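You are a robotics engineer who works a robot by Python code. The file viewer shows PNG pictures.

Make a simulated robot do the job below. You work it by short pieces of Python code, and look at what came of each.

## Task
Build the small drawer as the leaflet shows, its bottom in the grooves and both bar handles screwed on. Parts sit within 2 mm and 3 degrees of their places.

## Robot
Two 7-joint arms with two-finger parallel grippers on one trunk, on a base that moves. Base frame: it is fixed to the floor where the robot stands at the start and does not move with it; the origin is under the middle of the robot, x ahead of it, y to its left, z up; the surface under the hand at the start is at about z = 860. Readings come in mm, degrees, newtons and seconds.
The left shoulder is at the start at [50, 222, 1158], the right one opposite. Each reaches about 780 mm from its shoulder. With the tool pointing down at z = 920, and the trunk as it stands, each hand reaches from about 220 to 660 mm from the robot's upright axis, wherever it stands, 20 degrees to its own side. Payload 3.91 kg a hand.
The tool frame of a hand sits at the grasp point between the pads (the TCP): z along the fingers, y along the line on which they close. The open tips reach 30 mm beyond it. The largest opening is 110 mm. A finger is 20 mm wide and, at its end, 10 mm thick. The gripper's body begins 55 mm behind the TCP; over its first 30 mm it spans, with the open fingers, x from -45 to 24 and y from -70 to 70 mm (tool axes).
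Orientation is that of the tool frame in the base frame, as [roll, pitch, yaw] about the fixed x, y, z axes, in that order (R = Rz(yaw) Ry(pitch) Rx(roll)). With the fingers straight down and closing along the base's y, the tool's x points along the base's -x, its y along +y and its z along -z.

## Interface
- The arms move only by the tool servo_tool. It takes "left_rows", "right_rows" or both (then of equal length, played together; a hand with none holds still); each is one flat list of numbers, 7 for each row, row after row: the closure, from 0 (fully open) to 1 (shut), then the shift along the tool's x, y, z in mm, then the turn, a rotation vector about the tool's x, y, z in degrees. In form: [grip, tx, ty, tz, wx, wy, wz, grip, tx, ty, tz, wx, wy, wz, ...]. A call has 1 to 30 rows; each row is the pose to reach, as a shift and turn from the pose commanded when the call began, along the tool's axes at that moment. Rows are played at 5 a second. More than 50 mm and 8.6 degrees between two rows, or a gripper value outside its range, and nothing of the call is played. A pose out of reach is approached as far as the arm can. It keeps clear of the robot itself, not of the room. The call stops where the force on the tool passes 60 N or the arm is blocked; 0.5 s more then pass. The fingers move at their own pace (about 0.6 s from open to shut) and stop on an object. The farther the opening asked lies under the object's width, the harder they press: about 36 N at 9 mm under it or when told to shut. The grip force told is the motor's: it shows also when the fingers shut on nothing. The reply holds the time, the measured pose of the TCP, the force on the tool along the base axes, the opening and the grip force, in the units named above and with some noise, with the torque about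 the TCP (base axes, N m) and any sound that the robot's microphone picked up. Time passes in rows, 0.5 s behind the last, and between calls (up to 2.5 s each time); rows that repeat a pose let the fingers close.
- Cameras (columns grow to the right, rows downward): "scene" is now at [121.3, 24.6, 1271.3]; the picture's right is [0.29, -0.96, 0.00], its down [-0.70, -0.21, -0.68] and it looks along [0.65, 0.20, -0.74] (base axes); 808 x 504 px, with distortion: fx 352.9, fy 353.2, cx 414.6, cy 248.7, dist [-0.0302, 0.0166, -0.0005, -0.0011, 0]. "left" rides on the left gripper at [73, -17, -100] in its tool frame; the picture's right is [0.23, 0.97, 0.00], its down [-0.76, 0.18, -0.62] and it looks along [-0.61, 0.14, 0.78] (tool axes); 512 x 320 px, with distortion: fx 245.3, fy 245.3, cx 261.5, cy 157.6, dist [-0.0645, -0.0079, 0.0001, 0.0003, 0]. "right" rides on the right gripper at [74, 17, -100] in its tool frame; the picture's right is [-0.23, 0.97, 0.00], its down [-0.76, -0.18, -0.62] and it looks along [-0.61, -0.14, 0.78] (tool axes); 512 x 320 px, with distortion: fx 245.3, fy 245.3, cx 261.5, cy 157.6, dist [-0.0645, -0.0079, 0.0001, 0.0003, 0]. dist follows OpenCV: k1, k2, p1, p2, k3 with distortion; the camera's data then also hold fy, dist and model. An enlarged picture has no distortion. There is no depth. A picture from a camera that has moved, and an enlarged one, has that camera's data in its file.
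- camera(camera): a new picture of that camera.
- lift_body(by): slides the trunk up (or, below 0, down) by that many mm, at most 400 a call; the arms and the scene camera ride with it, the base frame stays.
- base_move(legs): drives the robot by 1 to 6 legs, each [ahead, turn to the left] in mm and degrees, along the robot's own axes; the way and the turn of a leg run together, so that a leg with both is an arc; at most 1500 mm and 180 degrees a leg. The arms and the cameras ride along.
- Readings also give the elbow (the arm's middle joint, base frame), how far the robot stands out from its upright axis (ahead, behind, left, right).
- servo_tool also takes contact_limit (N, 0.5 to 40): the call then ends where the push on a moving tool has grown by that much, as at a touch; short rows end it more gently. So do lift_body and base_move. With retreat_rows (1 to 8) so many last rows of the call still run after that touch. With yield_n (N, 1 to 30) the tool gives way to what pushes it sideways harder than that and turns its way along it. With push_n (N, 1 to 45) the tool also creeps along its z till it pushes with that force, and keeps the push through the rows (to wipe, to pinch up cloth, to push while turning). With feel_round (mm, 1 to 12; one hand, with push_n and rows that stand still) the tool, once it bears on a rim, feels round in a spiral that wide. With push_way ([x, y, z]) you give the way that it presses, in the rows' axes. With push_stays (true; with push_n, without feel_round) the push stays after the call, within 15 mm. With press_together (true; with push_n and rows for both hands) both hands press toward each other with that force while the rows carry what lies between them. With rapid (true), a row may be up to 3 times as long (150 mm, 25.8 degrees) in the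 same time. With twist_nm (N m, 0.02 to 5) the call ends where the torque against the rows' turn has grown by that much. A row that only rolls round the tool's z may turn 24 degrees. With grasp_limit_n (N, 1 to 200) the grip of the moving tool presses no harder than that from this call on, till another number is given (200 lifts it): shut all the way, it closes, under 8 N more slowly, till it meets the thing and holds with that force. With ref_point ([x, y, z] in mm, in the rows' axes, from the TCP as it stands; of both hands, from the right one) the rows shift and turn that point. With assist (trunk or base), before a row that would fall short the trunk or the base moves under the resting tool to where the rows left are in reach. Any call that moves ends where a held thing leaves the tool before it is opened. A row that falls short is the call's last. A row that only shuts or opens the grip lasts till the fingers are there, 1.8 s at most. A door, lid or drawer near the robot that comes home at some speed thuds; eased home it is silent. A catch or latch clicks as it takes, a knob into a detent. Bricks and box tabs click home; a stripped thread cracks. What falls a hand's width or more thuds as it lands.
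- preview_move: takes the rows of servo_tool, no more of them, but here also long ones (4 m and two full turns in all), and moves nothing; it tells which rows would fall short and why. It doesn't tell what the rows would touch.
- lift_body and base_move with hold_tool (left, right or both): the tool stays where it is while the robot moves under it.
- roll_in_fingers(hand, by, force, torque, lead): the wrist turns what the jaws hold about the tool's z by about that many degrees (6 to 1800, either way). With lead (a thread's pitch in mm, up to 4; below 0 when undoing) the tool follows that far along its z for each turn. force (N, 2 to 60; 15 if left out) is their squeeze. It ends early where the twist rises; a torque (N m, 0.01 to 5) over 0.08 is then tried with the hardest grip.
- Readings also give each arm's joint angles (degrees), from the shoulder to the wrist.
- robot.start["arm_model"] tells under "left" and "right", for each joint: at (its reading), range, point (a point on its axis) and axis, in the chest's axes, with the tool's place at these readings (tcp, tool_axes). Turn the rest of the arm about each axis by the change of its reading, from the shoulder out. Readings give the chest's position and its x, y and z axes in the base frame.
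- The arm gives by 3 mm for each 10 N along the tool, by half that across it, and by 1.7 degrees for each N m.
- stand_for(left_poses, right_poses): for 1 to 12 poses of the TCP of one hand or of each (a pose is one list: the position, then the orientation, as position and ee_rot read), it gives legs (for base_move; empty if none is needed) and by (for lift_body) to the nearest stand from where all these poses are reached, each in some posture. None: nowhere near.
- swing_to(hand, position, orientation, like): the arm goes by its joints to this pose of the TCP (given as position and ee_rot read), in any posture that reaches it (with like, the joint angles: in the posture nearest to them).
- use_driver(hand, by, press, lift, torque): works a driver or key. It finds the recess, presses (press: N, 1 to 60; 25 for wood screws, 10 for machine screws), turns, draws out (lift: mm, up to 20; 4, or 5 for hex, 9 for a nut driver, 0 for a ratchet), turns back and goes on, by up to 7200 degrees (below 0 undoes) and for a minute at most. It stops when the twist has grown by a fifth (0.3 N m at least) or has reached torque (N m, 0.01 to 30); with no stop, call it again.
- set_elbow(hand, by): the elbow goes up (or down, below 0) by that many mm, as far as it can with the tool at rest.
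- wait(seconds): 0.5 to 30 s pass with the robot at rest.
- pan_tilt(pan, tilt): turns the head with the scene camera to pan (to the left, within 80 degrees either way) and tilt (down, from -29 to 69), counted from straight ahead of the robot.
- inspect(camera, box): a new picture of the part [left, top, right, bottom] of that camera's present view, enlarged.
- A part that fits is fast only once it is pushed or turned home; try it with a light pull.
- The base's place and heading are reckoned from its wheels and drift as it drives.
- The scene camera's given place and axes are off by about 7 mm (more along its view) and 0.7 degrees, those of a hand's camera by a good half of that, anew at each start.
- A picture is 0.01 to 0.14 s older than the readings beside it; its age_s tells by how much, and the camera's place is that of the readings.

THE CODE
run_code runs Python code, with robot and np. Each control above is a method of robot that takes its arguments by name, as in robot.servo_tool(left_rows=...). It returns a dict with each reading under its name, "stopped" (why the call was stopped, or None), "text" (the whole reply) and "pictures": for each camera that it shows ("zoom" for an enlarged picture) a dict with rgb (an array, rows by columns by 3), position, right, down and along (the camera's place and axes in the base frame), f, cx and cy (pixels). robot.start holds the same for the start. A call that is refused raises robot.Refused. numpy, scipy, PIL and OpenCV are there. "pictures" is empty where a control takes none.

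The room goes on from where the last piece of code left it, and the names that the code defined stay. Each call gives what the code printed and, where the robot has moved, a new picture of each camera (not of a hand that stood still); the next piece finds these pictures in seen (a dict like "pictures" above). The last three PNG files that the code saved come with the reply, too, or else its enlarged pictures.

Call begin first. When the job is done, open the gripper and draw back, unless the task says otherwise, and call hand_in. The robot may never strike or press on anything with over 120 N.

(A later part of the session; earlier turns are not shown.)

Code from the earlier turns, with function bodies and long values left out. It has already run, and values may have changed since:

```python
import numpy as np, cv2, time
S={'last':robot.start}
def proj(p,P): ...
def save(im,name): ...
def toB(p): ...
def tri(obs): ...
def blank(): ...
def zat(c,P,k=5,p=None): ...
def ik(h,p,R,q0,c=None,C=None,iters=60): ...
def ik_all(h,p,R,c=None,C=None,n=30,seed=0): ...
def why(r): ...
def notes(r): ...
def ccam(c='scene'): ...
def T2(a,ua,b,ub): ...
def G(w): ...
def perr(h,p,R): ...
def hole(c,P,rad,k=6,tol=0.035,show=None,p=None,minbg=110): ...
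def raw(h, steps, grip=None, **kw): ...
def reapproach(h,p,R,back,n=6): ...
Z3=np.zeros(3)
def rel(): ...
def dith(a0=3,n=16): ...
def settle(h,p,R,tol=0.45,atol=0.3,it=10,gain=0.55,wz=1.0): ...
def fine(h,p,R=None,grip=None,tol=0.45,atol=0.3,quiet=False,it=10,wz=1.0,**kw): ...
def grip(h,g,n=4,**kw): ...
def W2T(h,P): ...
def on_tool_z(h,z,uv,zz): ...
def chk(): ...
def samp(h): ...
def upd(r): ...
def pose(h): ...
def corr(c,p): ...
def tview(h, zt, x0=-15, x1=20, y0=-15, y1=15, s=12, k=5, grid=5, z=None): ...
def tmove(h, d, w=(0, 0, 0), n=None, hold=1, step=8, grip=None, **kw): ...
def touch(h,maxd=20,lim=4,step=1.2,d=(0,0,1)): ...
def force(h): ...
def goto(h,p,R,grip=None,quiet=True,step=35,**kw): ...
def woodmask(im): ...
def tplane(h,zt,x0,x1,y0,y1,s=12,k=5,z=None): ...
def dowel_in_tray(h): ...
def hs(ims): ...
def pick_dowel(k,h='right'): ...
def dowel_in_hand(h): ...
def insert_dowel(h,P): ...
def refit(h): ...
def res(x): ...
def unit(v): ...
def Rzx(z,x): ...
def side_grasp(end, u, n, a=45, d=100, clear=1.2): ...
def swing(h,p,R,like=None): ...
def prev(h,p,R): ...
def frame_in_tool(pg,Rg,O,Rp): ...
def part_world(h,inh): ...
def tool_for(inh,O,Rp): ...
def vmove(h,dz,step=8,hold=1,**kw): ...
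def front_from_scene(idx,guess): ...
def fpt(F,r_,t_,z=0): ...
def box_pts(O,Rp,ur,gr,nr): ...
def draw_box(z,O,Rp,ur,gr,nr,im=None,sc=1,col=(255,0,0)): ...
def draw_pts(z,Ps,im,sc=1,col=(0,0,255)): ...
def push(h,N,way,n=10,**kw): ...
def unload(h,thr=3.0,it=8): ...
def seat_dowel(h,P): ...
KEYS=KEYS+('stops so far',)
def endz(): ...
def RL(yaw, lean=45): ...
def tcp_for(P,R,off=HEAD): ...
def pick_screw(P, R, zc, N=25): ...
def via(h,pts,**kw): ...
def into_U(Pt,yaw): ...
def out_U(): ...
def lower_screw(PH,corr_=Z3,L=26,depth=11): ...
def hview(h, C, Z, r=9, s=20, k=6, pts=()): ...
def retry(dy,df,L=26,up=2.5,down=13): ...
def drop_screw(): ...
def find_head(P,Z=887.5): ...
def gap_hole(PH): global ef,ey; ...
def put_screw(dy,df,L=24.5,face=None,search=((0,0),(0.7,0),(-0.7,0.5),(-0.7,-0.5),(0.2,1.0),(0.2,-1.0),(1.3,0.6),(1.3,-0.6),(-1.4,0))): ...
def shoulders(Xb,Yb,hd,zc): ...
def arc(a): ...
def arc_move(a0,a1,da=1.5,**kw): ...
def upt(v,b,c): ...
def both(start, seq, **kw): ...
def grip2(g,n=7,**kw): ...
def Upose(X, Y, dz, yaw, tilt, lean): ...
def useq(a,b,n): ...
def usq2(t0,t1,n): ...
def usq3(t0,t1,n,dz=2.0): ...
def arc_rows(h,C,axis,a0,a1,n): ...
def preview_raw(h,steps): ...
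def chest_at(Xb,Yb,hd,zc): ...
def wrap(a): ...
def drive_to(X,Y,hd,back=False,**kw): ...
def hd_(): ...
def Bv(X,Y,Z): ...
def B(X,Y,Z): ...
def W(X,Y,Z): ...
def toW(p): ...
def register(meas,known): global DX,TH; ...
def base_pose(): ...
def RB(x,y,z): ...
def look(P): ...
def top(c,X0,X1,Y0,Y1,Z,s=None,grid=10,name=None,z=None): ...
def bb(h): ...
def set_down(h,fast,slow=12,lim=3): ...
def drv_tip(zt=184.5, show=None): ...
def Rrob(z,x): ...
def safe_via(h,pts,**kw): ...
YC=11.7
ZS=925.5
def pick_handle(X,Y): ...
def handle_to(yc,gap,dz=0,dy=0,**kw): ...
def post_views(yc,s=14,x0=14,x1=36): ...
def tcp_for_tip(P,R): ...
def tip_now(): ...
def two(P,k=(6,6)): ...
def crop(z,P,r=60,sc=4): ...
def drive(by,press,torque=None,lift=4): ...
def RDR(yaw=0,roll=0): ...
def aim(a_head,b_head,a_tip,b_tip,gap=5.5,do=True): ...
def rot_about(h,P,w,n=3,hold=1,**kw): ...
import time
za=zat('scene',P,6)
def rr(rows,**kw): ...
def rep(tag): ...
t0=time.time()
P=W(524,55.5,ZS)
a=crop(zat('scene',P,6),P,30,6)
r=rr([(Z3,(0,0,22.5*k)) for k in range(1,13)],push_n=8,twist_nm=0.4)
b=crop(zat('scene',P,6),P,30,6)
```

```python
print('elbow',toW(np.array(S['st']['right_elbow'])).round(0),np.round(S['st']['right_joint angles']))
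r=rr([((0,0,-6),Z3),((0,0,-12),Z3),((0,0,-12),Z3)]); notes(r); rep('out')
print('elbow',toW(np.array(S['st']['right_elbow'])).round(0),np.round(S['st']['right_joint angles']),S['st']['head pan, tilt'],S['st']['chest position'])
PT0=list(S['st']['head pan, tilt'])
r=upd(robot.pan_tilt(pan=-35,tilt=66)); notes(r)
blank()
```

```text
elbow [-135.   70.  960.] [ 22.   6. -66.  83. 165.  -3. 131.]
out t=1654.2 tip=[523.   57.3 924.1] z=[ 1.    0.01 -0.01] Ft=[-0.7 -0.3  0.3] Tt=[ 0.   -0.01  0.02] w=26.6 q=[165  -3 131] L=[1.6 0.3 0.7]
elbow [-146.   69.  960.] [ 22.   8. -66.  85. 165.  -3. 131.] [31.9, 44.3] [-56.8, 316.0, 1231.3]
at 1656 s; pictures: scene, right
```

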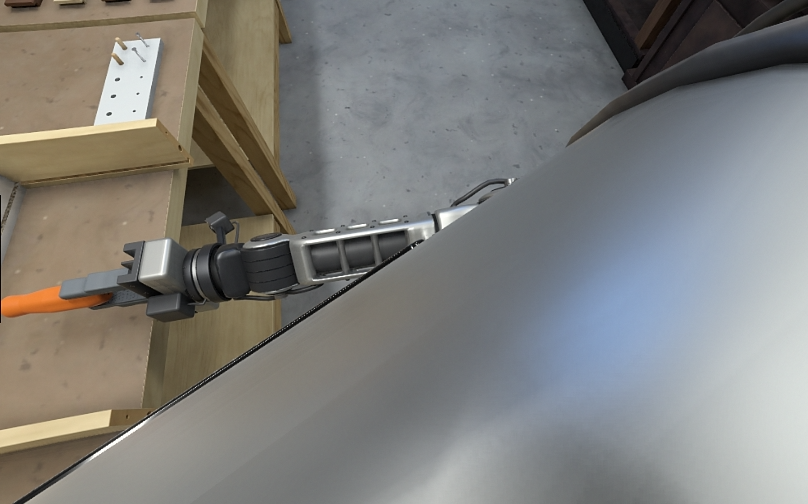

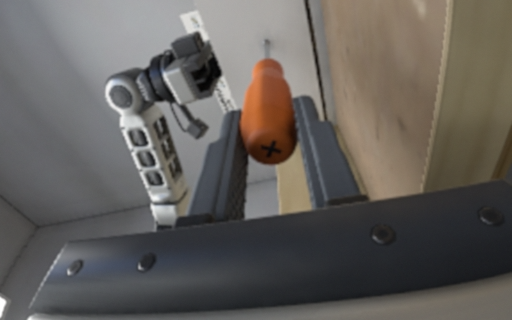

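```python
r=upd(robot.pan_tilt(pan=0,tilt=69)); notes(r)
p=ccam('scene'); im=p['rgb'].copy()
e=np.array(S['st']['right_elbow']); print(proj(p,e))
print(robot.start['arm_model']['right'])
blank()
```

```text
[646.7  301.53]
{'at': [77.8, 68.22, -52.29, 118.7, -80.83, 115.16, -128.95], 'range': [[-66.0, 170.0], [-23.0, 147.0], [-147.0, 147.0], [2.0, 144.0], [-164.0, 164.0], [-115.0, 115.0], [-172.0, 172.0]], 'point': [[50.0, -157.8, 0.0], [50.0, -222.2, 0.0], [82.4, -305.1, -7.0], [174.9, -492.7, -14.5], [241.8, -441.4, 27.6], [353.3, -303.6, 111.0], [353.3, -303.6, 56.0]], 'axis': [[0.0, -1.0, 0.0], [-0.2113, 0.0, -0.9774], [0.3627, -0.9286, -0.0784], [-0.388, -0.227, 0.8933], [0.5691, 0.7034, 0.4259], [-0.7776, 0.6288, 0.0005], [0.0001, 0.0009, -1.0]], 'slides': [False, False, False, False, False, False, False], 'tcp': [353.3, -303.4, -79.0], 'tool_axes': [[-1.0, 0.0001, -0.0001], [0.0001, 1.0, 0.0009], [0.0001, 0.0009, -1.0]]}
at 1658 s; pictures: scene
```

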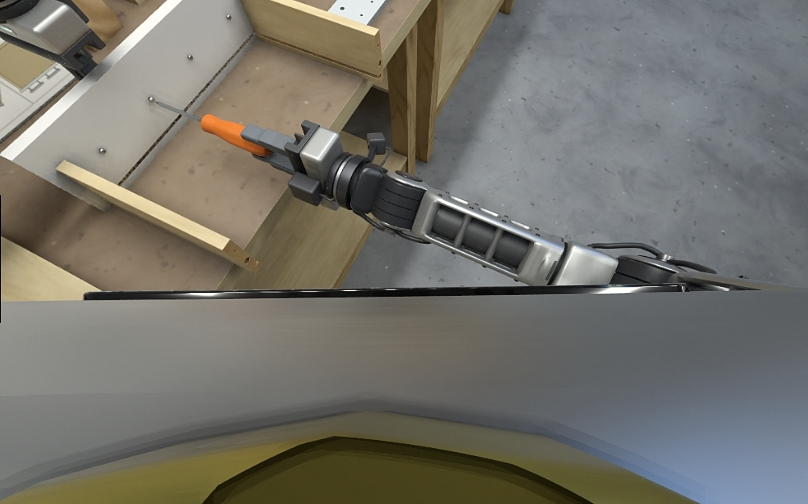

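```python
r=upd(robot.set_elbow(hand='right',by=90)); notes(r); rep('elbow')
print('elbow',toW(np.array(S['st']['right_elbow'])).round(0),np.round(S['st']['right_joint angles']))
p=ccam('scene'); save(p['rgb'],'a.png')
r=upd(robot.pan_tilt(pan=PT0[0],tilt=PT0[1])); notes(r)
```

```text
! right hand out of reach, approached as far as the arm can: row 1
elbow t=1658.4 tip=[523.   56.9 924.3] z=[ 1.    0.01 -0.01] Ft=[ 0.1 -0.3  0.1] Tt=[-0.06  0.   -0.01] w=26.6 q=[165  -3 131] L=[ 1.6 -0.1  0.1]
elbow [-146.   69.  960.] [ 22.   8. -66.  85. 165.  -3. 131.]
at 1660 s; pictures: scene, a.png.png
```

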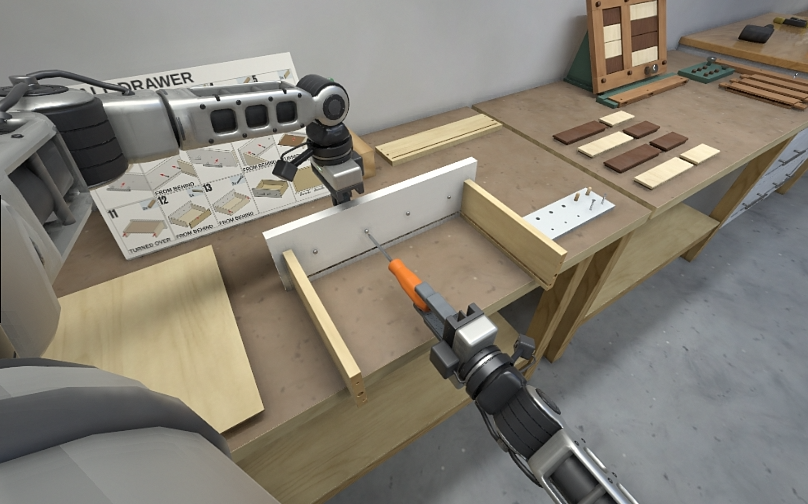

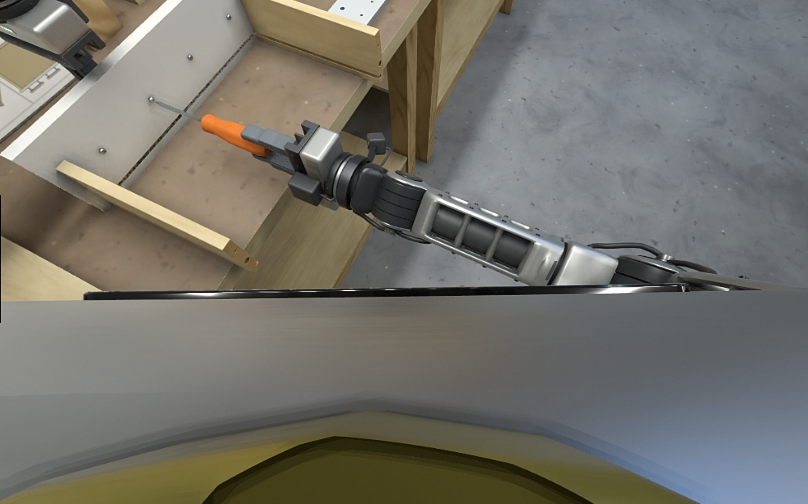

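```python
r=rr([((0,0,-6),(0,0,-22.5*k)) for k in range(1,13)]); notes(r); rep('back')
print('elbow',toW(np.array(S['st']['right_elbow'])).round(0),np.round(S['st']['right_joint angles']))
r=upd(robot.set_elbow(hand='right',by=80)); notes(r); rep('elbow')
print('elbow',toW(np.array(S['st']['right_elbow'])).round(0),np.round(S['st']['right_joint angles']))
blank()
```

```text
Traceback (most recent call last):
  File "code155", line 1, in <module>
    r=rr([((0,0,-6),(0,0,-22.5*k)) for k in range(1,13)]); notes(r); rep('back')
  File "code151", line 4, in rr
    r=upd(robot.servo_tool(right_rows=flat,**kw)); return r
          ~~~~~~~~~~~~~~~~^^^^^^^^^^^^^^^^^^^^^^
Refused: row 1 steps farther than a row can; nothing moved
at 1660 s; pictures: scene
```

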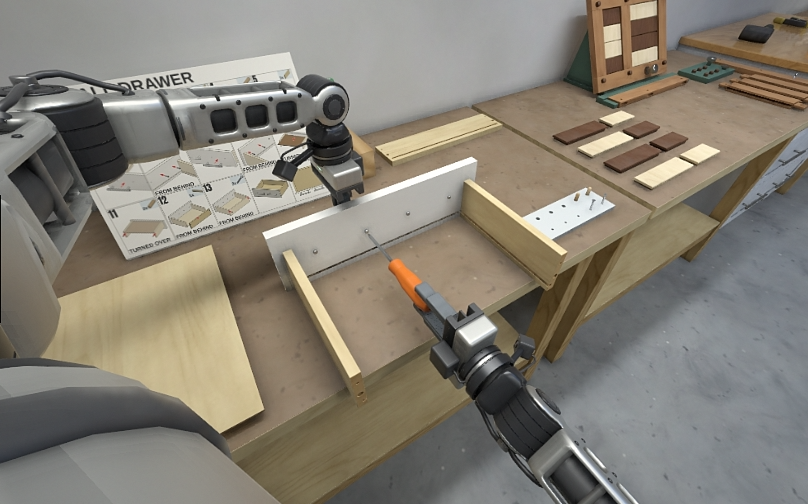

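```python
r=rr([((0,0,-6),Z3)]+[((0,0,-6),(0,0,-22.5*k)) for k in range(1,13)]); notes(r); rep('back')
print('elbow',toW(np.array(S['st']['right_elbow'])).round(0),np.round(S['st']['right_joint angles']))
r=upd(robot.set_elbow(hand='right',by=80)); notes(r); rep('elbow')
print('elbow',toW(np.array(S['st']['right_elbow'])).round(0),np.round(S['st']['right_joint angles']))
blank()
```

```text
back t=1662.9 tip=[516.4  56.7 924.4] z=[ 1.    0.   -0.01] Ft=[ 1.3  0.5 -0.8] Tt=[-0.    0.09  0.02] w=26.6 q=[ 92 -16 -81] L=[-0.7  0.5 -1.5]
elbow [-142.  138.  940.] [  9.   1. -49.  86.  92. -16. -81.]
   ! right hand out of reach, approached as far as the arm can: row 1
elbow t=1664.4 tip=[516.4  56.8 923.3] z=[ 1.    0.   -0.01] Ft=[ 0.2  0.6 -0.3] Tt=[ 0.03  0.1  -0.02] w=26.6 q=[ 146   -3 -120] L=[0.9 0.8 0.4]
elbow [-152.   76.  958.] [  20.    8.  -64.   86.  146.   -3. -120.]
at 1665 s; pictures: scene, right
```

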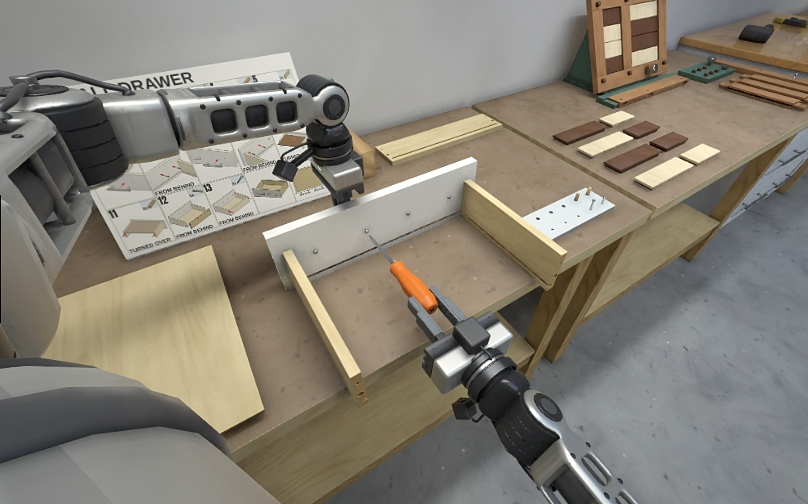

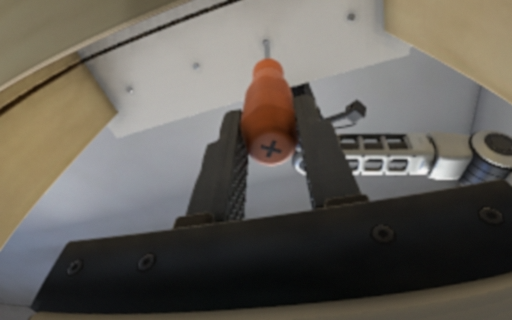

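```python
raw('right',[(B(-20,0,0),Z3),(B(-40,0,10),Z3),(B(-50,0,45),Z3),(B(-50,0,80),Z3),(B(-50,0,80),Z3)]); rep('up')
R=RDR(0); Pt=tcp_for_tip(W(526,55.5,ZS),R)
for m,q,pts in sorted(ik_all('right',Pt,R,n=60),key=lambda t:t[1][2])[::2]: print(np.round(q).astype(int),'elbow',toW(pts[3]).round(0))
blank()
```

```text
up t=1666.0 tip=[ 466.9   57.2 1003. ] z=[ 1.    0.01 -0.01] Ft=[ 1.3 -0.3 -0.1] Tt=[-0.03  0.07  0.01] w=26.6 q=[ 145   14 -104] L=[-0.9 -0.3  0.7]
[  69    0 -129   84  -65  -50  -35] elbow [ -46.  -55. 1112.]
[  52    9 -106   84  -79  -32  -45] elbow [-103.  -34. 1044.]
[ 44  11 -96  84 -86 -24 -47] elbow [-120.  -15. 1018.]
[ 28   9 -74  84  67   8 143] elbow [-140.   43.  973.]
[ 25   8 -71  84  50   5 157] elbow [-142.   54.  966.]
[  23    8  -68   84 -157   -4    2] elbow [-142.   64.  962.]
[  23    8  -68   84 -162   -4    6] elbow [-142.   66.  961.]
[  23    8  -67   84 -163   -3    7] elbow [-142.   66.  961.]
[  23    7  -67   84   15    4 -171] elbow [-142.   66.  961.]
[  21    7  -66   84  -11    3 -146] elbow [-142.   73.  958.]
[  21    7  -65   84  -13    4 -145] elbow [-142.   73.  958.]
[ 21   7 -65  84 157  -4  45] elbow [-142.   76.  957.]
[ 20   6 -64  84 147  -4  54] elbow [-142.   79.  955.]
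[  19    6  -63   84  -42    5 -118] elbow [-142.   82.  954.]
[  18    5  -61   84  -57    6 -105] elbow [-141.   90.  952.]
[ 15   3 -56  84 -74  10 -92] elbow [-139.  108.  946.]
[ 13   2 -53  84 -80  12 -89] elbow [-137.  119.  944.]
[ 12   1 -52  84 -81  13 -89] elbow [-136.  123.  943.]
[  9  -1 -48  84 -87  17 -87] elbow [-132.  140.  941.]
[  1 -11 -34  84 -99  29 -89] elbow [-108.  195.  942.]
[  -4  -18  -25   84 -106   38  -92] elbow [-85. 229. 951.]
[ -5 -22 -21  84  71 -42  86] elbow [-73. 243. 958.]
[ -5 -22 -21  84  71 -42  86] elbow [-73. 243. 958.]
[  -5  -22  -21   84 -109   42  -94] elbow [-73. 243. 958.]
[  -5  -22  -21   84 -109   42  -94] elbow [-73. 243. 958.]
at 1666 s; pictures: scene, right
```

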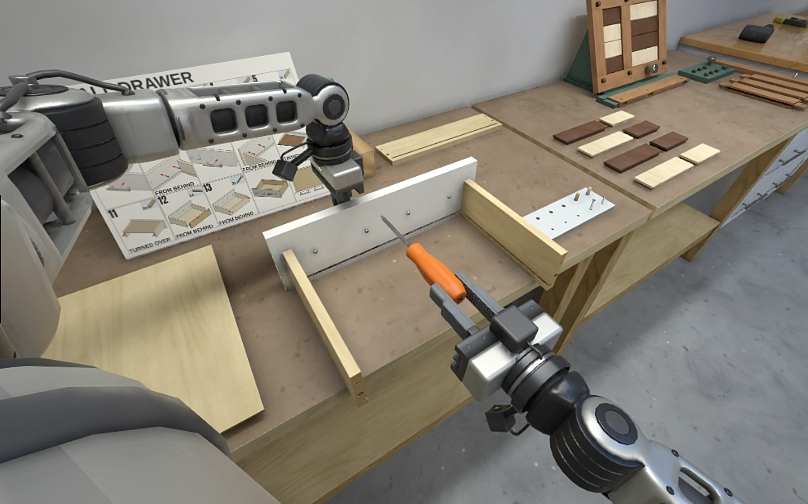

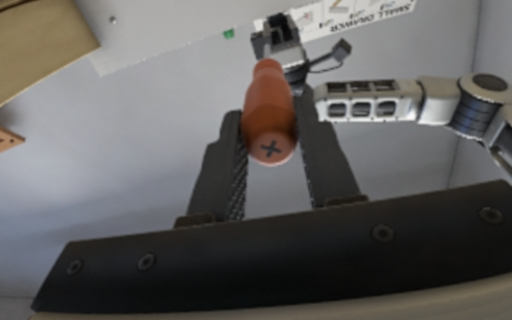

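```python
def elb(): print('   elbow',toW(np.array(S['st']['right_elbow'])).round(0),np.round(S['st']['right_joint angles']).astype(int))
elb()
r=upd(robot.set_elbow(hand='right',by=70)); notes(r); elb()
r=rr([(Z3,(0,0,22.5*k)) for k in range(1,9)]); notes(r); elb(); bb('right')
R=RDR(0)
safe_via('right',[(tcp_for_tip(W(490,55.5,ZS+5),R),R)]); elb()
goto('right',tcp_for_tip(W(514,55.5,ZS-1),R),R,step=8); bb('right'); elb()
P=W(520,55.5,ZS); za,zb=two(P)
save(hs([crop(za,P,40,6),crop(zb,P,40,6)]),'a.png')
```

```text
elbow [-200.   -4. 1003.] [  34   24  -77  110  145   14 -104]
   elbow [-170.  -65. 1069.] [  55   24 -101  110  123   30  -66]
   elbow [-200.   -3. 1000.] [ 33  24 -77 110 146  14  75]
t=1669.6 right p=[ 273.7   54.9 1004.5] z=[ 1.    0.01 -0.  ] x=[ 0.   -0.06  1.  ] F=[ 0.1 -0.  -1. ] T=[-0.    0.04  0.01] w=26.6 g=36.2 q=[ 33  24 -77 110 146  14  75]
   elbow [-178.   74.  955.] [ 18  13 -64  92 131  -2  70]
t=1672.5 right p=[321.5  55.4 924.6] z=[1. 0. 0.] x=[-0.  0.  1.] F=[-0.6  0.2 -1. ] T=[-0.01  0.04  0.02] w=26.6 g=36.0 q=[ 17   8 -62  86 130  -6  69]
   elbow [-155.   85.  951.] [ 17   8 -62  86 130  -6  69]
at 1673 s; pictures: scene, right, a.png.png
```

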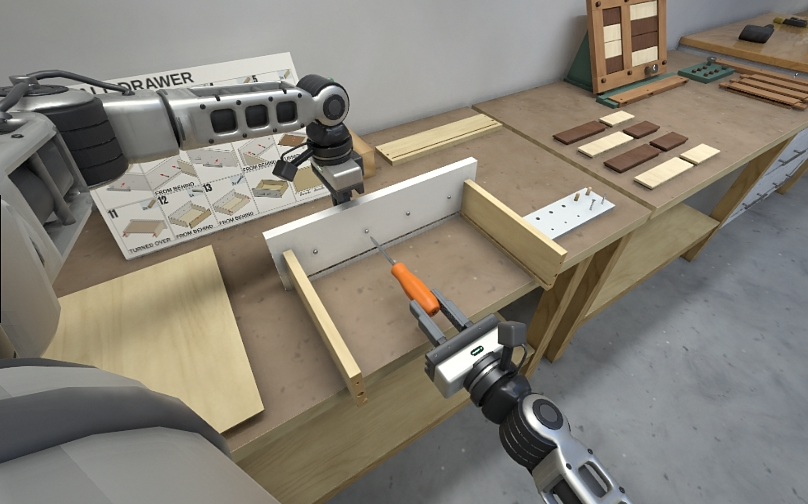

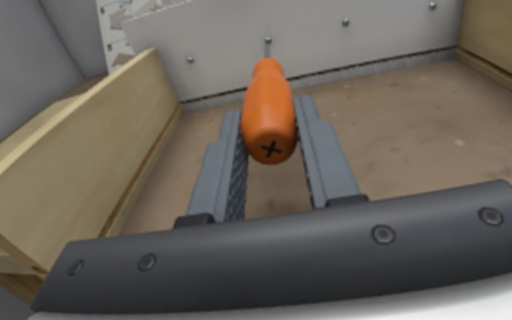

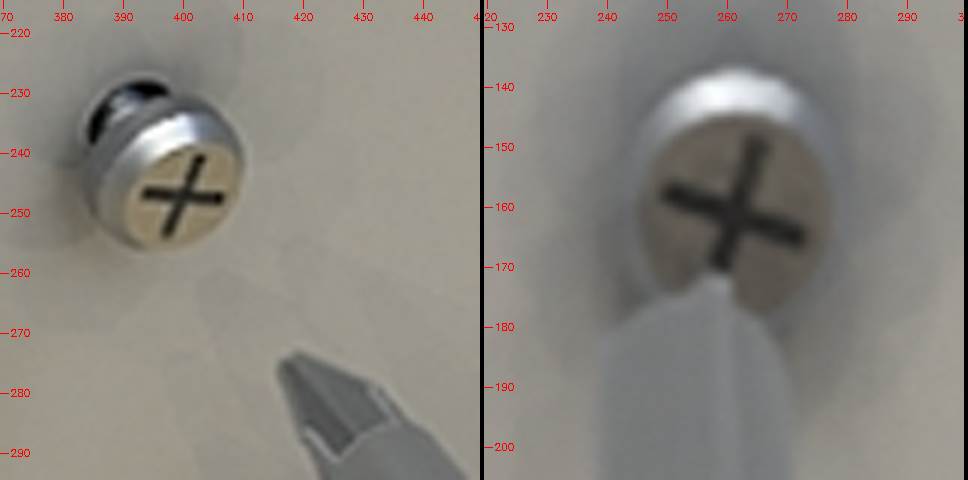

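```python
hd,tp=aim((400,247),(261,161),(418,274.3),(257.7,172),gap=2.0)
def rolls(a,d=(0,0,0)):
    n=int(np.ceil(abs(a)/22.6)); return [(d,(0,0,a*k/n)) for k in range(1,n+1)]
def fwd(a,N,tw,pre=4):
    r=rr([(Z3,Z3)]*pre+rolls(a)+[(Z3,(0,0,a))],push_n=N,twist_nm=tw); notes(r); return r
def back(a,out):
    r=rr([((0,0,-out*0.7),Z3),((0,0,-out),Z3)]+rolls(-a,(0,0,-out))); notes(r); return r
back(90,0.01); rep('back'); elb()
for i in range(3):
    r=fwd(180,5,0.3); rep('turn'); 
    if r['stopped'] or 'leant' in r['text']: break
    back(180,8); rep('back'); elb()
P=W(524,55.5,ZS); save(crop(zat('scene',P,6),P,30,6),'a.png')
```

```text
head [525.5  55.7 924.9] tip [511.5  56.7 926. ] move [12.   -0.98 -1.11] tip in tool [  0.5  -0.4 190. ]
back t=1674.2 tip=[514.2  57.6 924.8] z=[1.   0.01 0.  ] Ft=[-0.4 -1.2  0.5] Tt=[ 0.06 -0.02  0.01] w=26.6 q=[ 96 -15   3] L=[1.1 1.1 1.1]
   elbow [-146.  131.  938.] [ 10   2 -50  86  96 -15   3]
turn t=1677.2 tip=[529.4  55.  924.8] z=[ 1.   -0.    0.01] Ft=[-0.9  0.9 -2.4] Tt=[-0.1  -0.01  0.01] w=26.6 q=[160  -5 131] L=[ 1.8  0.4 -0.3]
back t=1679.6 tip=[522.3  57.3 925. ] z=[1.   0.01 0.  ] Ft=[-0.3 -0.8  1. ] Tt=[ 0.03  0.01 -0.03] w=26.6 q=[ 98 -15   1] L=[ 0.2 -0.6 -0.5]
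   elbow [-138.  128.  944.] [ 11   1 -51  84  98 -15   1]
turn t=1682.6 tip=[530.5  55.5 924.1] z=[1.   0.01 0.  ] Ft=[ 0.   0.1 -4.4] Tt=[ 0.02 -0.01 -0.02] w=26.6 q=[165  -4 128] L=[ 3.7 -1.4  0.4]
back t=1685.1 tip=[525.5  58.  925.4] z=[1.   0.01 0.  ] Ft=[ 0.3 -1.1  0.6] Tt=[ 0.04 -0.   -0.01] w=26.6 q=[ 98 -15   1] L=[ 1.3 -1.3  0.6]
   elbow [-134.  128.  942.] [ 11   0 -50  84  98 -15   1]
turn t=1688.2 tip=[531.8  55.2 924. ] z=[ 1.    0.01 -0.  ] Ft=[ 0.1  1.1 -5.3] Tt=[-0.11 -0.07 -0.03] w=26.6 q=[164  -4 128] L=[4.2 0.9 0.6]
back t=1690.8 tip=[525.3  56.5 925.5] z=[1.   0.01 0.  ] Ft=[-1.1 -1.2  0.5] Tt=[0.09 0.04 0.03] w=26.6 q=[ 99 -14   1] L=[-0.3  0.1  0.9]
   elbow [-138.  125.  942.] [ 11   1 -51  84  99 -14   1]
at 1691 s; pictures: scene, right, a.png.png
```

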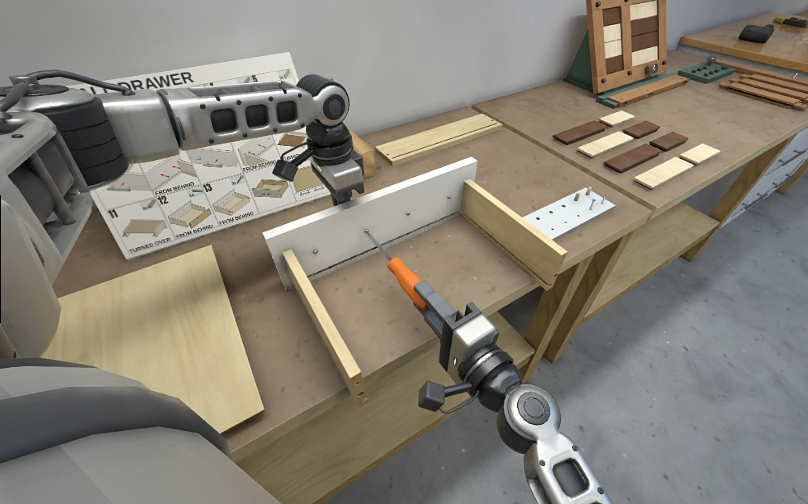

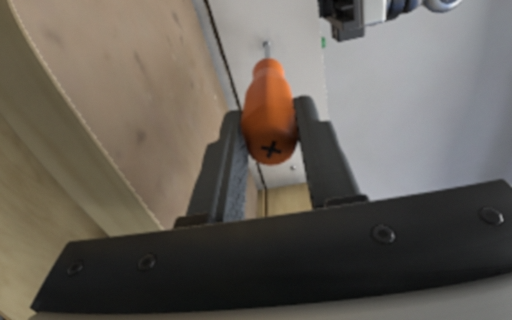

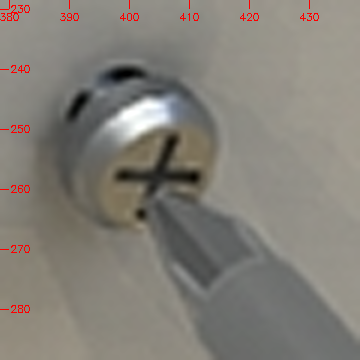

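```python
TIP=np.array([0.5,-0.3,190.5])
raw('right',[(B(0,-0.8,0),Z3)]*2)
def strokes(n,N=5,tw=0.3,a=180,out=8,pre=3):
    for i in range(n):
        r=fwd(a,N,tw,pre); rep('turn')
        if r['stopped'] or 'leant' in r['text']: return r
        r=back(a,out)
        if r['stopped'] or 'leant' in r['text']: return r
    return None
r=strokes(6)
P=W(524,55.5,ZS); save(hs([crop(zat('scene',P,6),P,30,6),post_views(YC+92,s=9)]),'a.png')
```

```text
turn t=1694.5 tip=[529.3  55.8 924.5] z=[1.   0.01 0.  ] Ft=[-0.9  0.7 -6. ] Tt=[-0.05 -0.2  -0.01] w=26.6 q=[165  -5 127] L=[ 4.1 -0.5 -0.6]
turn t=1699.8 tip=[530.1  55.7 923.8] z=[ 1.    0.01 -0.  ] Ft=[-0.6  1.2 -6.2] Tt=[-0.07 -0.15 -0.02] w=26.6 q=[162  -4 131] L=[ 3.9  1.  -0.9]
turn t=1705.2 tip=[530.6  56.7 924.5] z=[ 1.    0.01 -0.  ] Ft=[-2.  -0.1 -6.4] Tt=[-0.07 -0.13 -0.04] w=26.6 q=[165  -4 128] L=[2.9 0.3 0.9]
turn t=1710.4 tip=[531.   55.9 924.3] z=[ 1.    0.01 -0.  ] Ft=[-0.8  0.  -4.2] Tt=[-0.11 -0.09 -0.02] w=26.6 q=[162  -4 131] L=[ 3.  -0.4  0.4]
turn t=1716.0 tip=[531.3  56.3 924.4] z=[ 1.    0.01 -0.  ] Ft=[-0.3  0.9 -5.4] Tt=[-0.12 -0.08 -0.02] w=26.6 q=[162  -4 130] L=[2.5 1.  0.4]
turn t=1721.3 tip=[529.4  56.4 923.5] z=[ 1.    0.01 -0.01] Ft=[-1.   1.2 -3.9] Tt=[-0.14 -0.15  0.01] w=26.6 q=[158  -4 134] L=[ 5.3 -0.1  0.4]
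at 1724 s; pictures: scene, a.png.png
```

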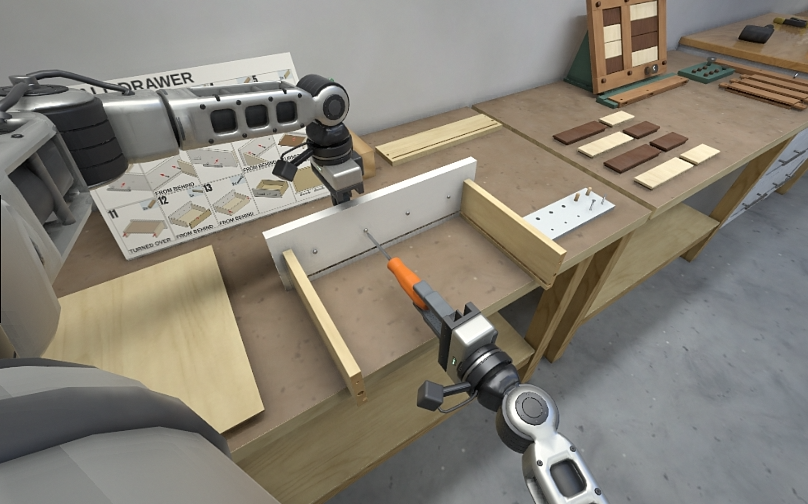

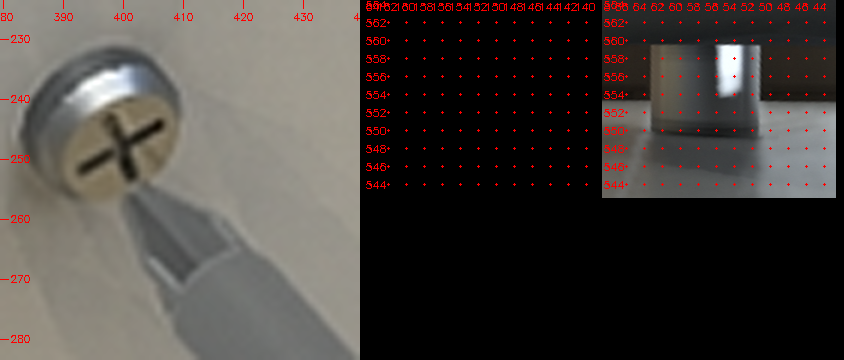

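```python
rr([((0,0,-3),Z3)]+rolls(90,(0,0,-3)))
r=drive(360,14)
P=W(526,55.5,ZS); save(hs([crop(zat('scene',P,6),P,30,6),post_views(YC+92,s=9)]),'a.png')
```

```text
! turned: 41.0
stopped None
t=1775.9 right p=[338.5  55.6 932.2] z=[ 1. -0. -0.] x=[-0.   -0.99 -0.1 ] F=[ 0.1  0.3 -0.8] T=[-0.01  0.06 -0.03] w=26.6 g=35.9 q=[ 21   6 -65  84 142  -2 155]
t=1775.9 left p=[580.6  75.2 950.9] z=[-0.02 -0.01 -1.  ] x=[-0.    1.   -0.01] F=[4.2 1.  1.6] T=[-0.03 -0.1   0.09] w=11.1 g=36.0 q=[ 73  62 -83  78  85 -81 -10]
tip [529.   54.9 931.5]
at 1776 s; pictures: scene, right, a.png.png
```

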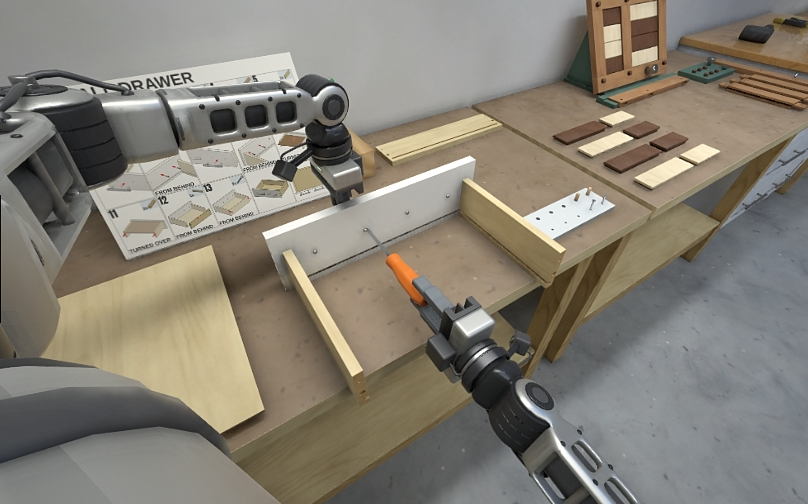

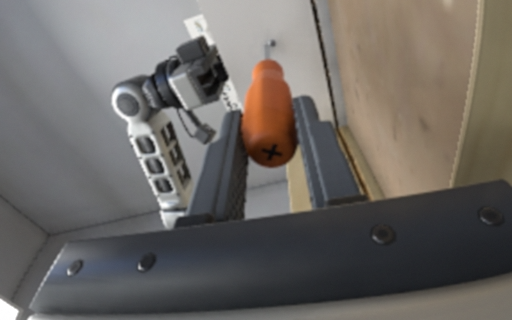

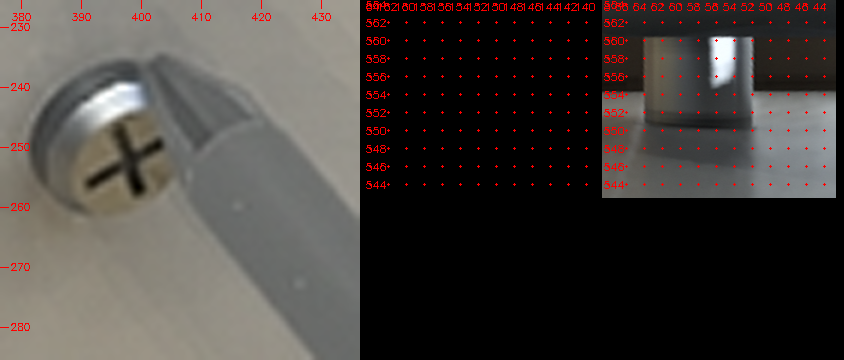

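```python
rr([((0,0,-6),Z3),((0,0,-14),Z3)]+rolls(-96,(0,0,-14)))
R=RDR(0)
goto('right',tcp_for_tip(W(519,55.5,ZS-1),R),R,step=8); bb('right'); elb()
P=W(523,55.5,ZS); za,zb=two(P)
save(hs([crop(za,P,40,6),crop(zb,P,40,6)]),'a.png')
```

```text
t=1778.8 right p=[328.9  54.7 924.6] z=[ 1.  0. -0.] x=[0. 0. 1.] F=[ 0.1  0.1 -0.2] T=[ 0.    0.02 -0.01] w=26.6 g=35.8 q=[ 13   3 -54  85 100 -11  92]
   elbow [-144.  115.  944.] [ 13   3 -54  85 100 -11  92]
at 1779 s; pictures: scene, right, a.png.png
```

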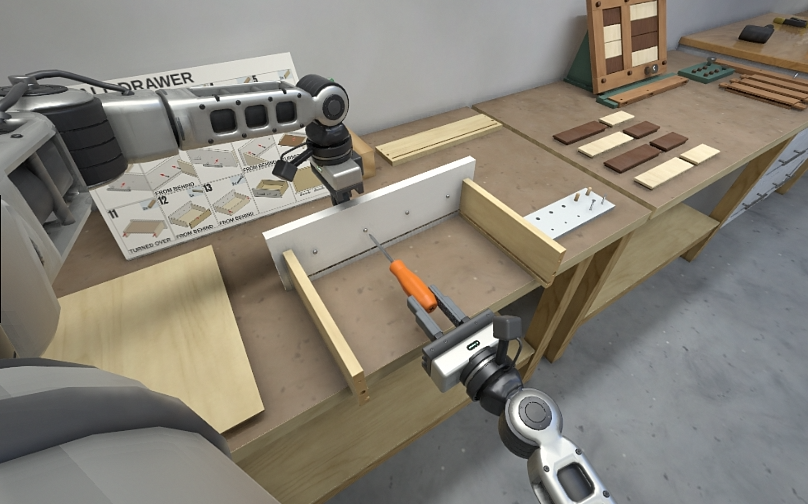

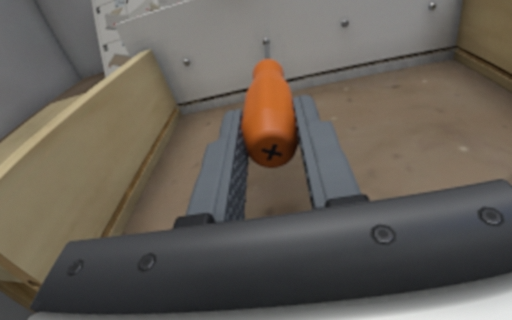

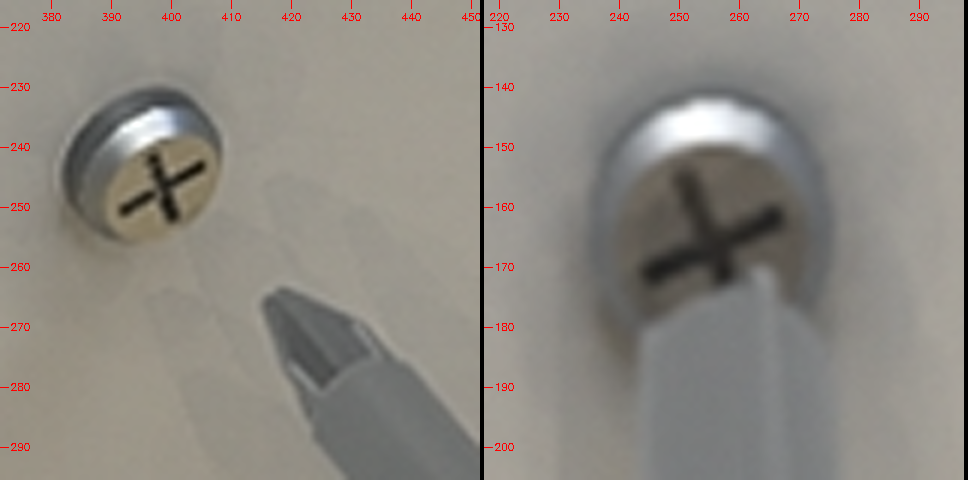

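```python
def aim(a_head,b_head,a_tip,b_tip,gap=2.0,do=True):
    global TIP
    hd=tri([(za,a_head),(zb,b_head)]); tp=tri([(za,a_tip),(zb,b_tip)]); z=pose('right')[1][:,2]
    d=hd-gap*z-tp
    print('head',toW(hd).round(1),'tip',toW(tp).round(1),'move',toB(d),'tip in tool',W2T('right',tp).round(1))
    assert np.linalg.norm(d)<20
    if do: raw('right',[(d/2,Z3),(d,Z3),(d,Z3)])
    return hd,tp
hd,tp=aim((398.5,246.7),(255.3,166.3),(417.2,264.8),(263,171.7))
TIP=np.array([0.7,-0.3,188.0])
rr(rolls(-38))
r=rr([(Z3,Z3)]*10,push_n=12); notes(r); rep('in')
P=W(528,56,ZS); ims=[crop(zat('scene',P,6),P,25,5)]
for i in range(3):
    r=rr([(Z3,(0,0,a)) for a in (2.5,5,7.5,10,10,10,10)],push_n=12,twist_nm=0.4); notes(r); rep('turn'); ims.append(crop(zat('scene',P,6),P,25,5))
    if r['stopped']: break
save(hs(ims),'a.png')
```

```text
head [530.4  56.3 923.9] tip [519.9  55.1 924.8] move [ 8.5   1.15 -0.88] tip in tool [  0.7  -0.2 191. ]
   ! the right forearm leant on something, up to 66 N
   ! hardest press of base, trunk or arm so far: 65 N
   ! stopped in row 10 (right hand): the arm was blocked (forearm on the robot's body); the commanded pose is now the measured one
in t=1783.0 tip=[531.8  55.2 923.6] z=[1.   0.01 0.01] Ft=[-0.4 -0.3  0.4] Tt=[ 0.07 -0.06 -0.01] w=26.6 q=[100 -16  49] L=[ 0.8 -0.2  0.6]
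   ! the right forearm leant on something, up to 36 N
   ! hardest press of base, trunk or arm so far: 65 N
turn t=1784.6 tip=[535.7  54.9 922.8] z=[1.   0.01 0.01] Ft=[  0.9  -0.7 -11.7] Tt=[ 0.07  0.14 -0.02] w=26.6 q=[102 -16  57] L=[ 7.1 -1.2 -0.6]
   ! the right forearm leant on something, up to 12 N
   ! hardest press of base, trunk or arm so far: 65 N
turn t=1786.3 tip=[536.2  55.6 922.6] z=[1.   0.01 0.  ] Ft=[ -1.3  -1.1 -10.9] Tt=[ 0.12  0.08 -0.02] w=26.6 q=[104 -14  67] L=[ 9.1 -0.3 -0.4]
   ! hardest press of base, trunk or arm so far: 65 N
turn t=1787.9 tip=[536.9  55.6 922.3] z=[1.   0.01 0.01] Ft=[ -0.4  -1.5 -11.4] Tt=[ 0.19  0.11 -0.14] w=26.6 q=[106 -14  75] L=[ 9.4  0.3 -0.9]
at 1788 s; hardest press of base, trunk or arm so far: 65 N; pictures: scene, right, left, a.png.png
```

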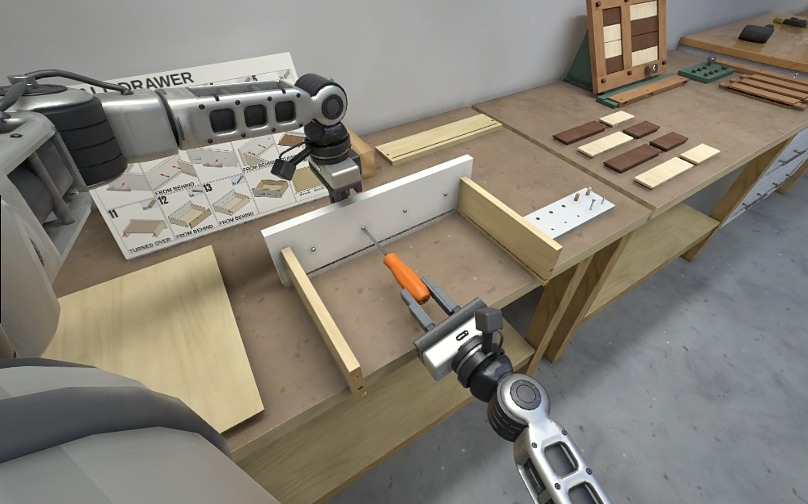

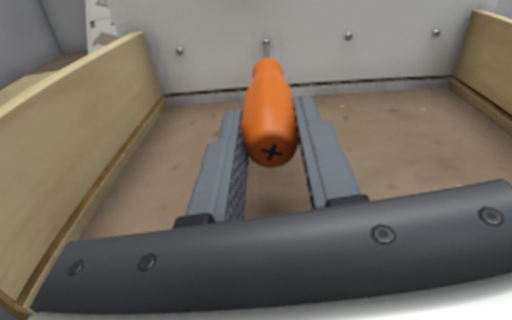

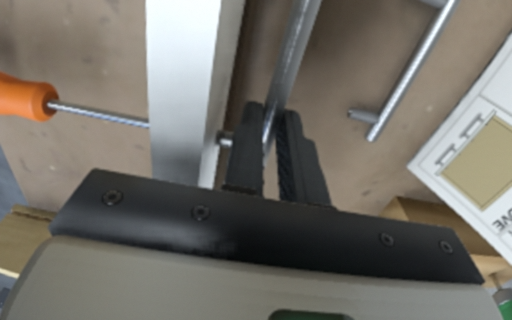

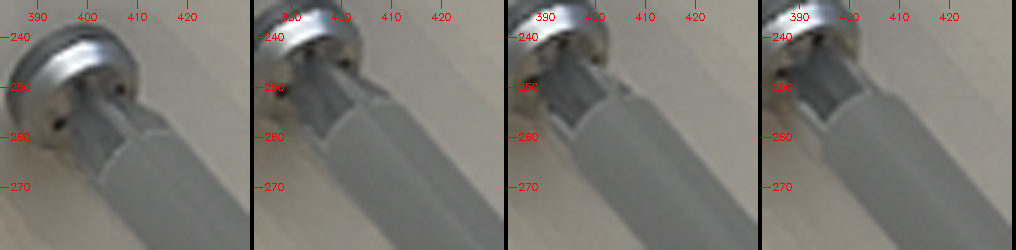

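```python
def notes(r):
    for l in r['text'].split('\n'):
        if l.strip() and not l.startswith(KEYS) and not l.startswith('at ') and not l.startswith('hardest press of base, trunk or arm so far: 65 N'): print('   !',l)
P=W(534,56,ZS); ims=[]
for i in range(5):
    r=rr([(Z3,(0,0,a)) for a in (3,6,6,6,6)]); notes(r); rep('turn'); ims.append(crop(zat('scene',P,6),P,20,5))
    Tz=(pose('right')[1].T@np.array(S['st']['right_torque']))[2]
    if r['stopped'] or Tz<-0.4 or 'leant' in r['text']: break
elb(); save(hs(ims),'a.png')
```

```text
turn t=1789.0 tip=[536.6  56.1 922.4] z=[1.   0.01 0.01] Ft=[  0.6  -1.1 -12.2] Tt=[ 0.25  0.09 -0.14] w=26.6 q=[108 -14  80] L=[10.2 -1.  -2.5]
turn t=1790.1 tip=[537.7  56.3 921.7] z=[1.   0.01 0.01] Ft=[ -0.9  -1.  -11.4] Tt=[ 0.18 -0.   -0.26] w=26.6 q=[109 -13  85] L=[ 8.8 -0.3 -1.6]
turn t=1791.3 tip=[537.5  55.  922.7] z=[1.   0.02 0.  ] Ft=[-1.2 -0.8 -9.9] Tt=[ 0.27  0.   -0.12] w=26.6 q=[111 -13  91] L=[ 9.4 -0.6 -0.8]
turn t=1792.6 tip=[538.   55.8 922.8] z=[1.   0.01 0.01] Ft=[-0.8 -0.5 -9.7] Tt=[ 0.23 -0.03 -0.19] w=26.6 q=[113 -12  95] L=[ 8.7 -0.8 -1.4]
turn t=1793.7 tip=[537.8  56.7 923.1] z=[1.   0.02 0.  ] Ft=[-0.5 -1.6 -9.8] Tt=[ 0.28 -0.03 -0.12] w=26.6 q=[115 -11 100] L=[ 8.8 -0.9 -1.1]
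   elbow [-122.  107.  950.] [ 16   0 -56  79 115 -11 100]
at 1794 s; hardest press of base, trunk or arm so far: 65 N; pictures: scene, right, a.png.png
```

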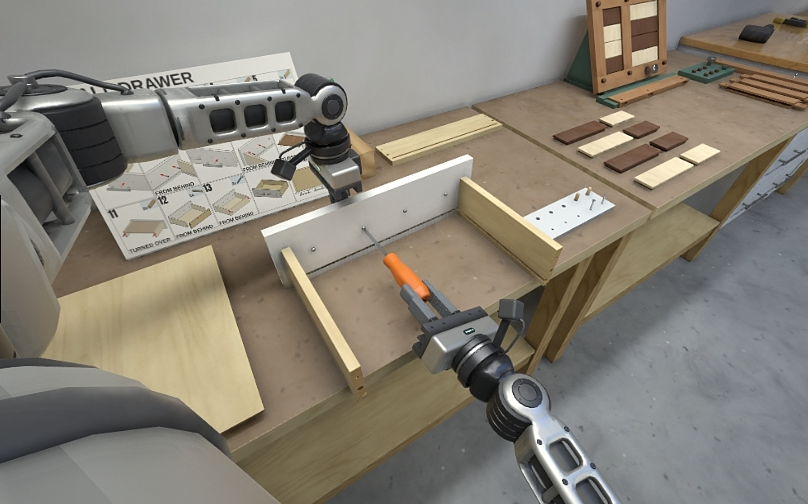

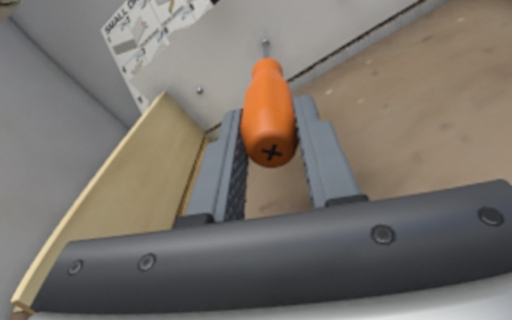

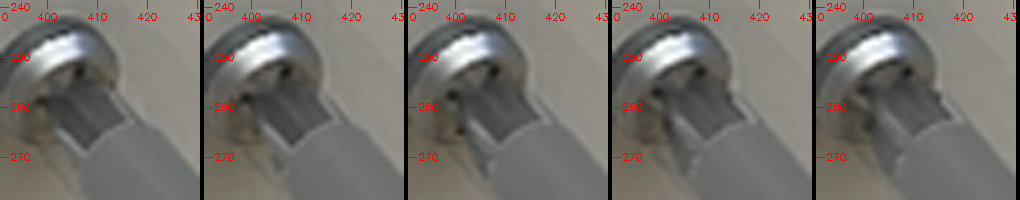

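```python
def tz(): return float((pose('right')[1].T@np.array(S['st']['right_torque']))[2])
def tighten(n,step=12,lim=0.45,P=None):
    ims=[]
    for i in range(n):
        r=rr([(Z3,(0,0,step*a)) for a in (0.5,1,1,1,1)],twist_nm=0.3); notes(r); rep('turn')
        if P is not None: ims.append(crop(zat('scene',P,6),P,20,4))
        if r['stopped'] or tz()<-lim or 'leant' in r['text']: break
    return ims
ims=tighten(6,12,P=W(535,56,ZS-2)); elb(); save(hs(ims),'a.png')
```

```text
turn t=1795.6 tip=[537.5  56.5 922.3] z=[1.   0.01 0.01] Ft=[-0.9 -1.3 -8. ] Tt=[ 0.29 -0.11 -0.18] w=26.6 q=[120 -10 108] L=[ 9.3 -0.2 -1.4]
turn t=1797.6 tip=[538.9  57.  923.5] z=[1.   0.01 0.01] Ft=[ -1.5  -1.2 -10.2] Tt=[ 0.22 -0.17 -0.33] w=26.6 q=[124  -9 117] L=[ 8.6 -0.8 -0.1]
turn t=1798.7 tip=[537.7  55.9 922.1] z=[1.   0.02 0.01] Ft=[-1.2 -0.4 -8.4] Tt=[ 0.13 -0.32 -0.28] w=26.7 q=[129  -9 125] L=[ 9.2 -0.2 -0.9]
turn t=1799.8 tip=[539.1  55.7 921.9] z=[1.   0.02 0.01] Ft=[ -2.8  -0.2 -11.2] Tt=[ 0.18 -0.23 -0.49] w=26.7 q=[135  -8 132] L=[11.  -0.8 -0.3]
   elbow [-127.   90.  953.] [ 20   2 -61  78 135  -8 132]
at 1800 s; hardest press of base, trunk or arm so far: 65 N; pictures: scene, right, a.png.png
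```

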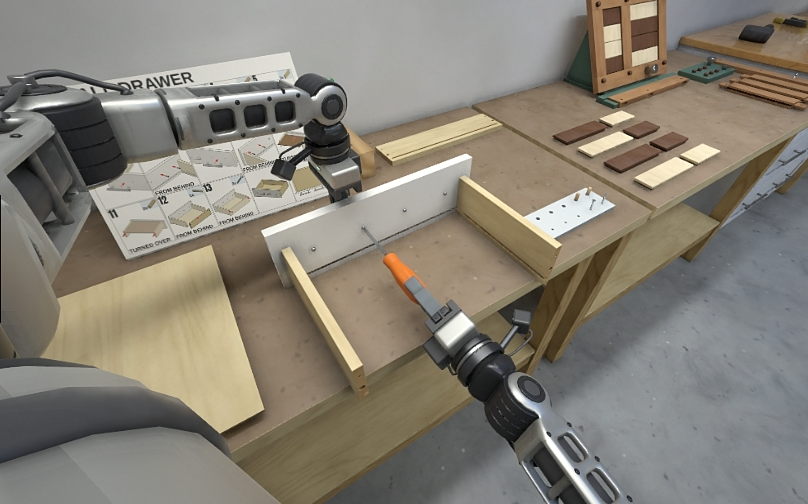

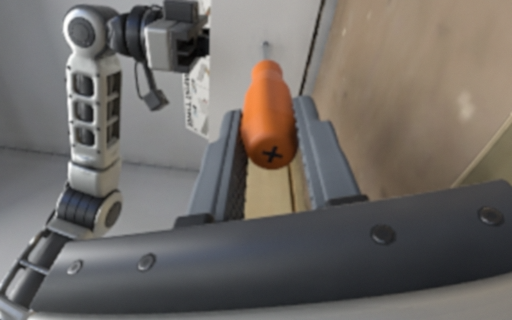

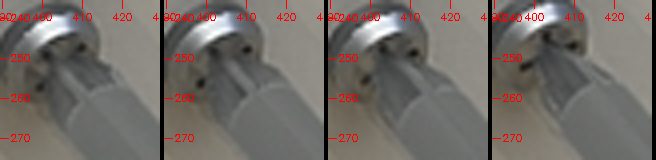

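```python
rr([(Z3,(0,0,-4)),(Z3,(0,0,-8)),((0,0,-5),(0,0,-8)),((0,0,-12),(0,0,-8)),((0,0,-20),(0,0,-8)),((0,0,-20),(0,0,-8))]); rep('out')
R=RDR(0)
safe_via('right',[(tcp_for_tip(W(510,55.5,ZS),R),R)]); bb('right'); bb('left'); elb()
P=tip_now(); za,zb=two(P)
save(hs([crop(za,P,40,6),crop(zb,P,40,6)]),'a.png')
```

```text
out t=1801.4 tip=[521.8  52.4 922.4] z=[1. 0. 0.] Ft=[-0.7  0.1 -0.1] Tt=[-0.03 -0.02 -0.03] w=26.6 q=[131  -6 129] L=[ 3.1  0.3 -0.9]
t=1803.6 right p=[321.1  55.  925.6] z=[1. 0. 0.] x=[-0. -0.  1.] F=[-0.1 -1.  -1.2] T=[-0.    0.05  0.03] w=26.6 g=36.5 q=[ 14   6 -57  87 107  -8  89]
t=1803.6 left p=[584.3  75.2 951.4] z=[-0.01 -0.01 -1.  ] x=[-0.01  1.   -0.01] F=[ 4.9 -0.6 -0.9] T=[-0.04 -0.04  0.25] w=11.1 g=36.0 q=[ 73  62 -83  78  85 -81  -9]
   elbow [-151.  101.  948.] [ 14   6 -57  87 107  -8  89]
at 1804 s; hardest press of base, trunk or arm so far: 65 N; pictures: scene, right, a.png.png
```

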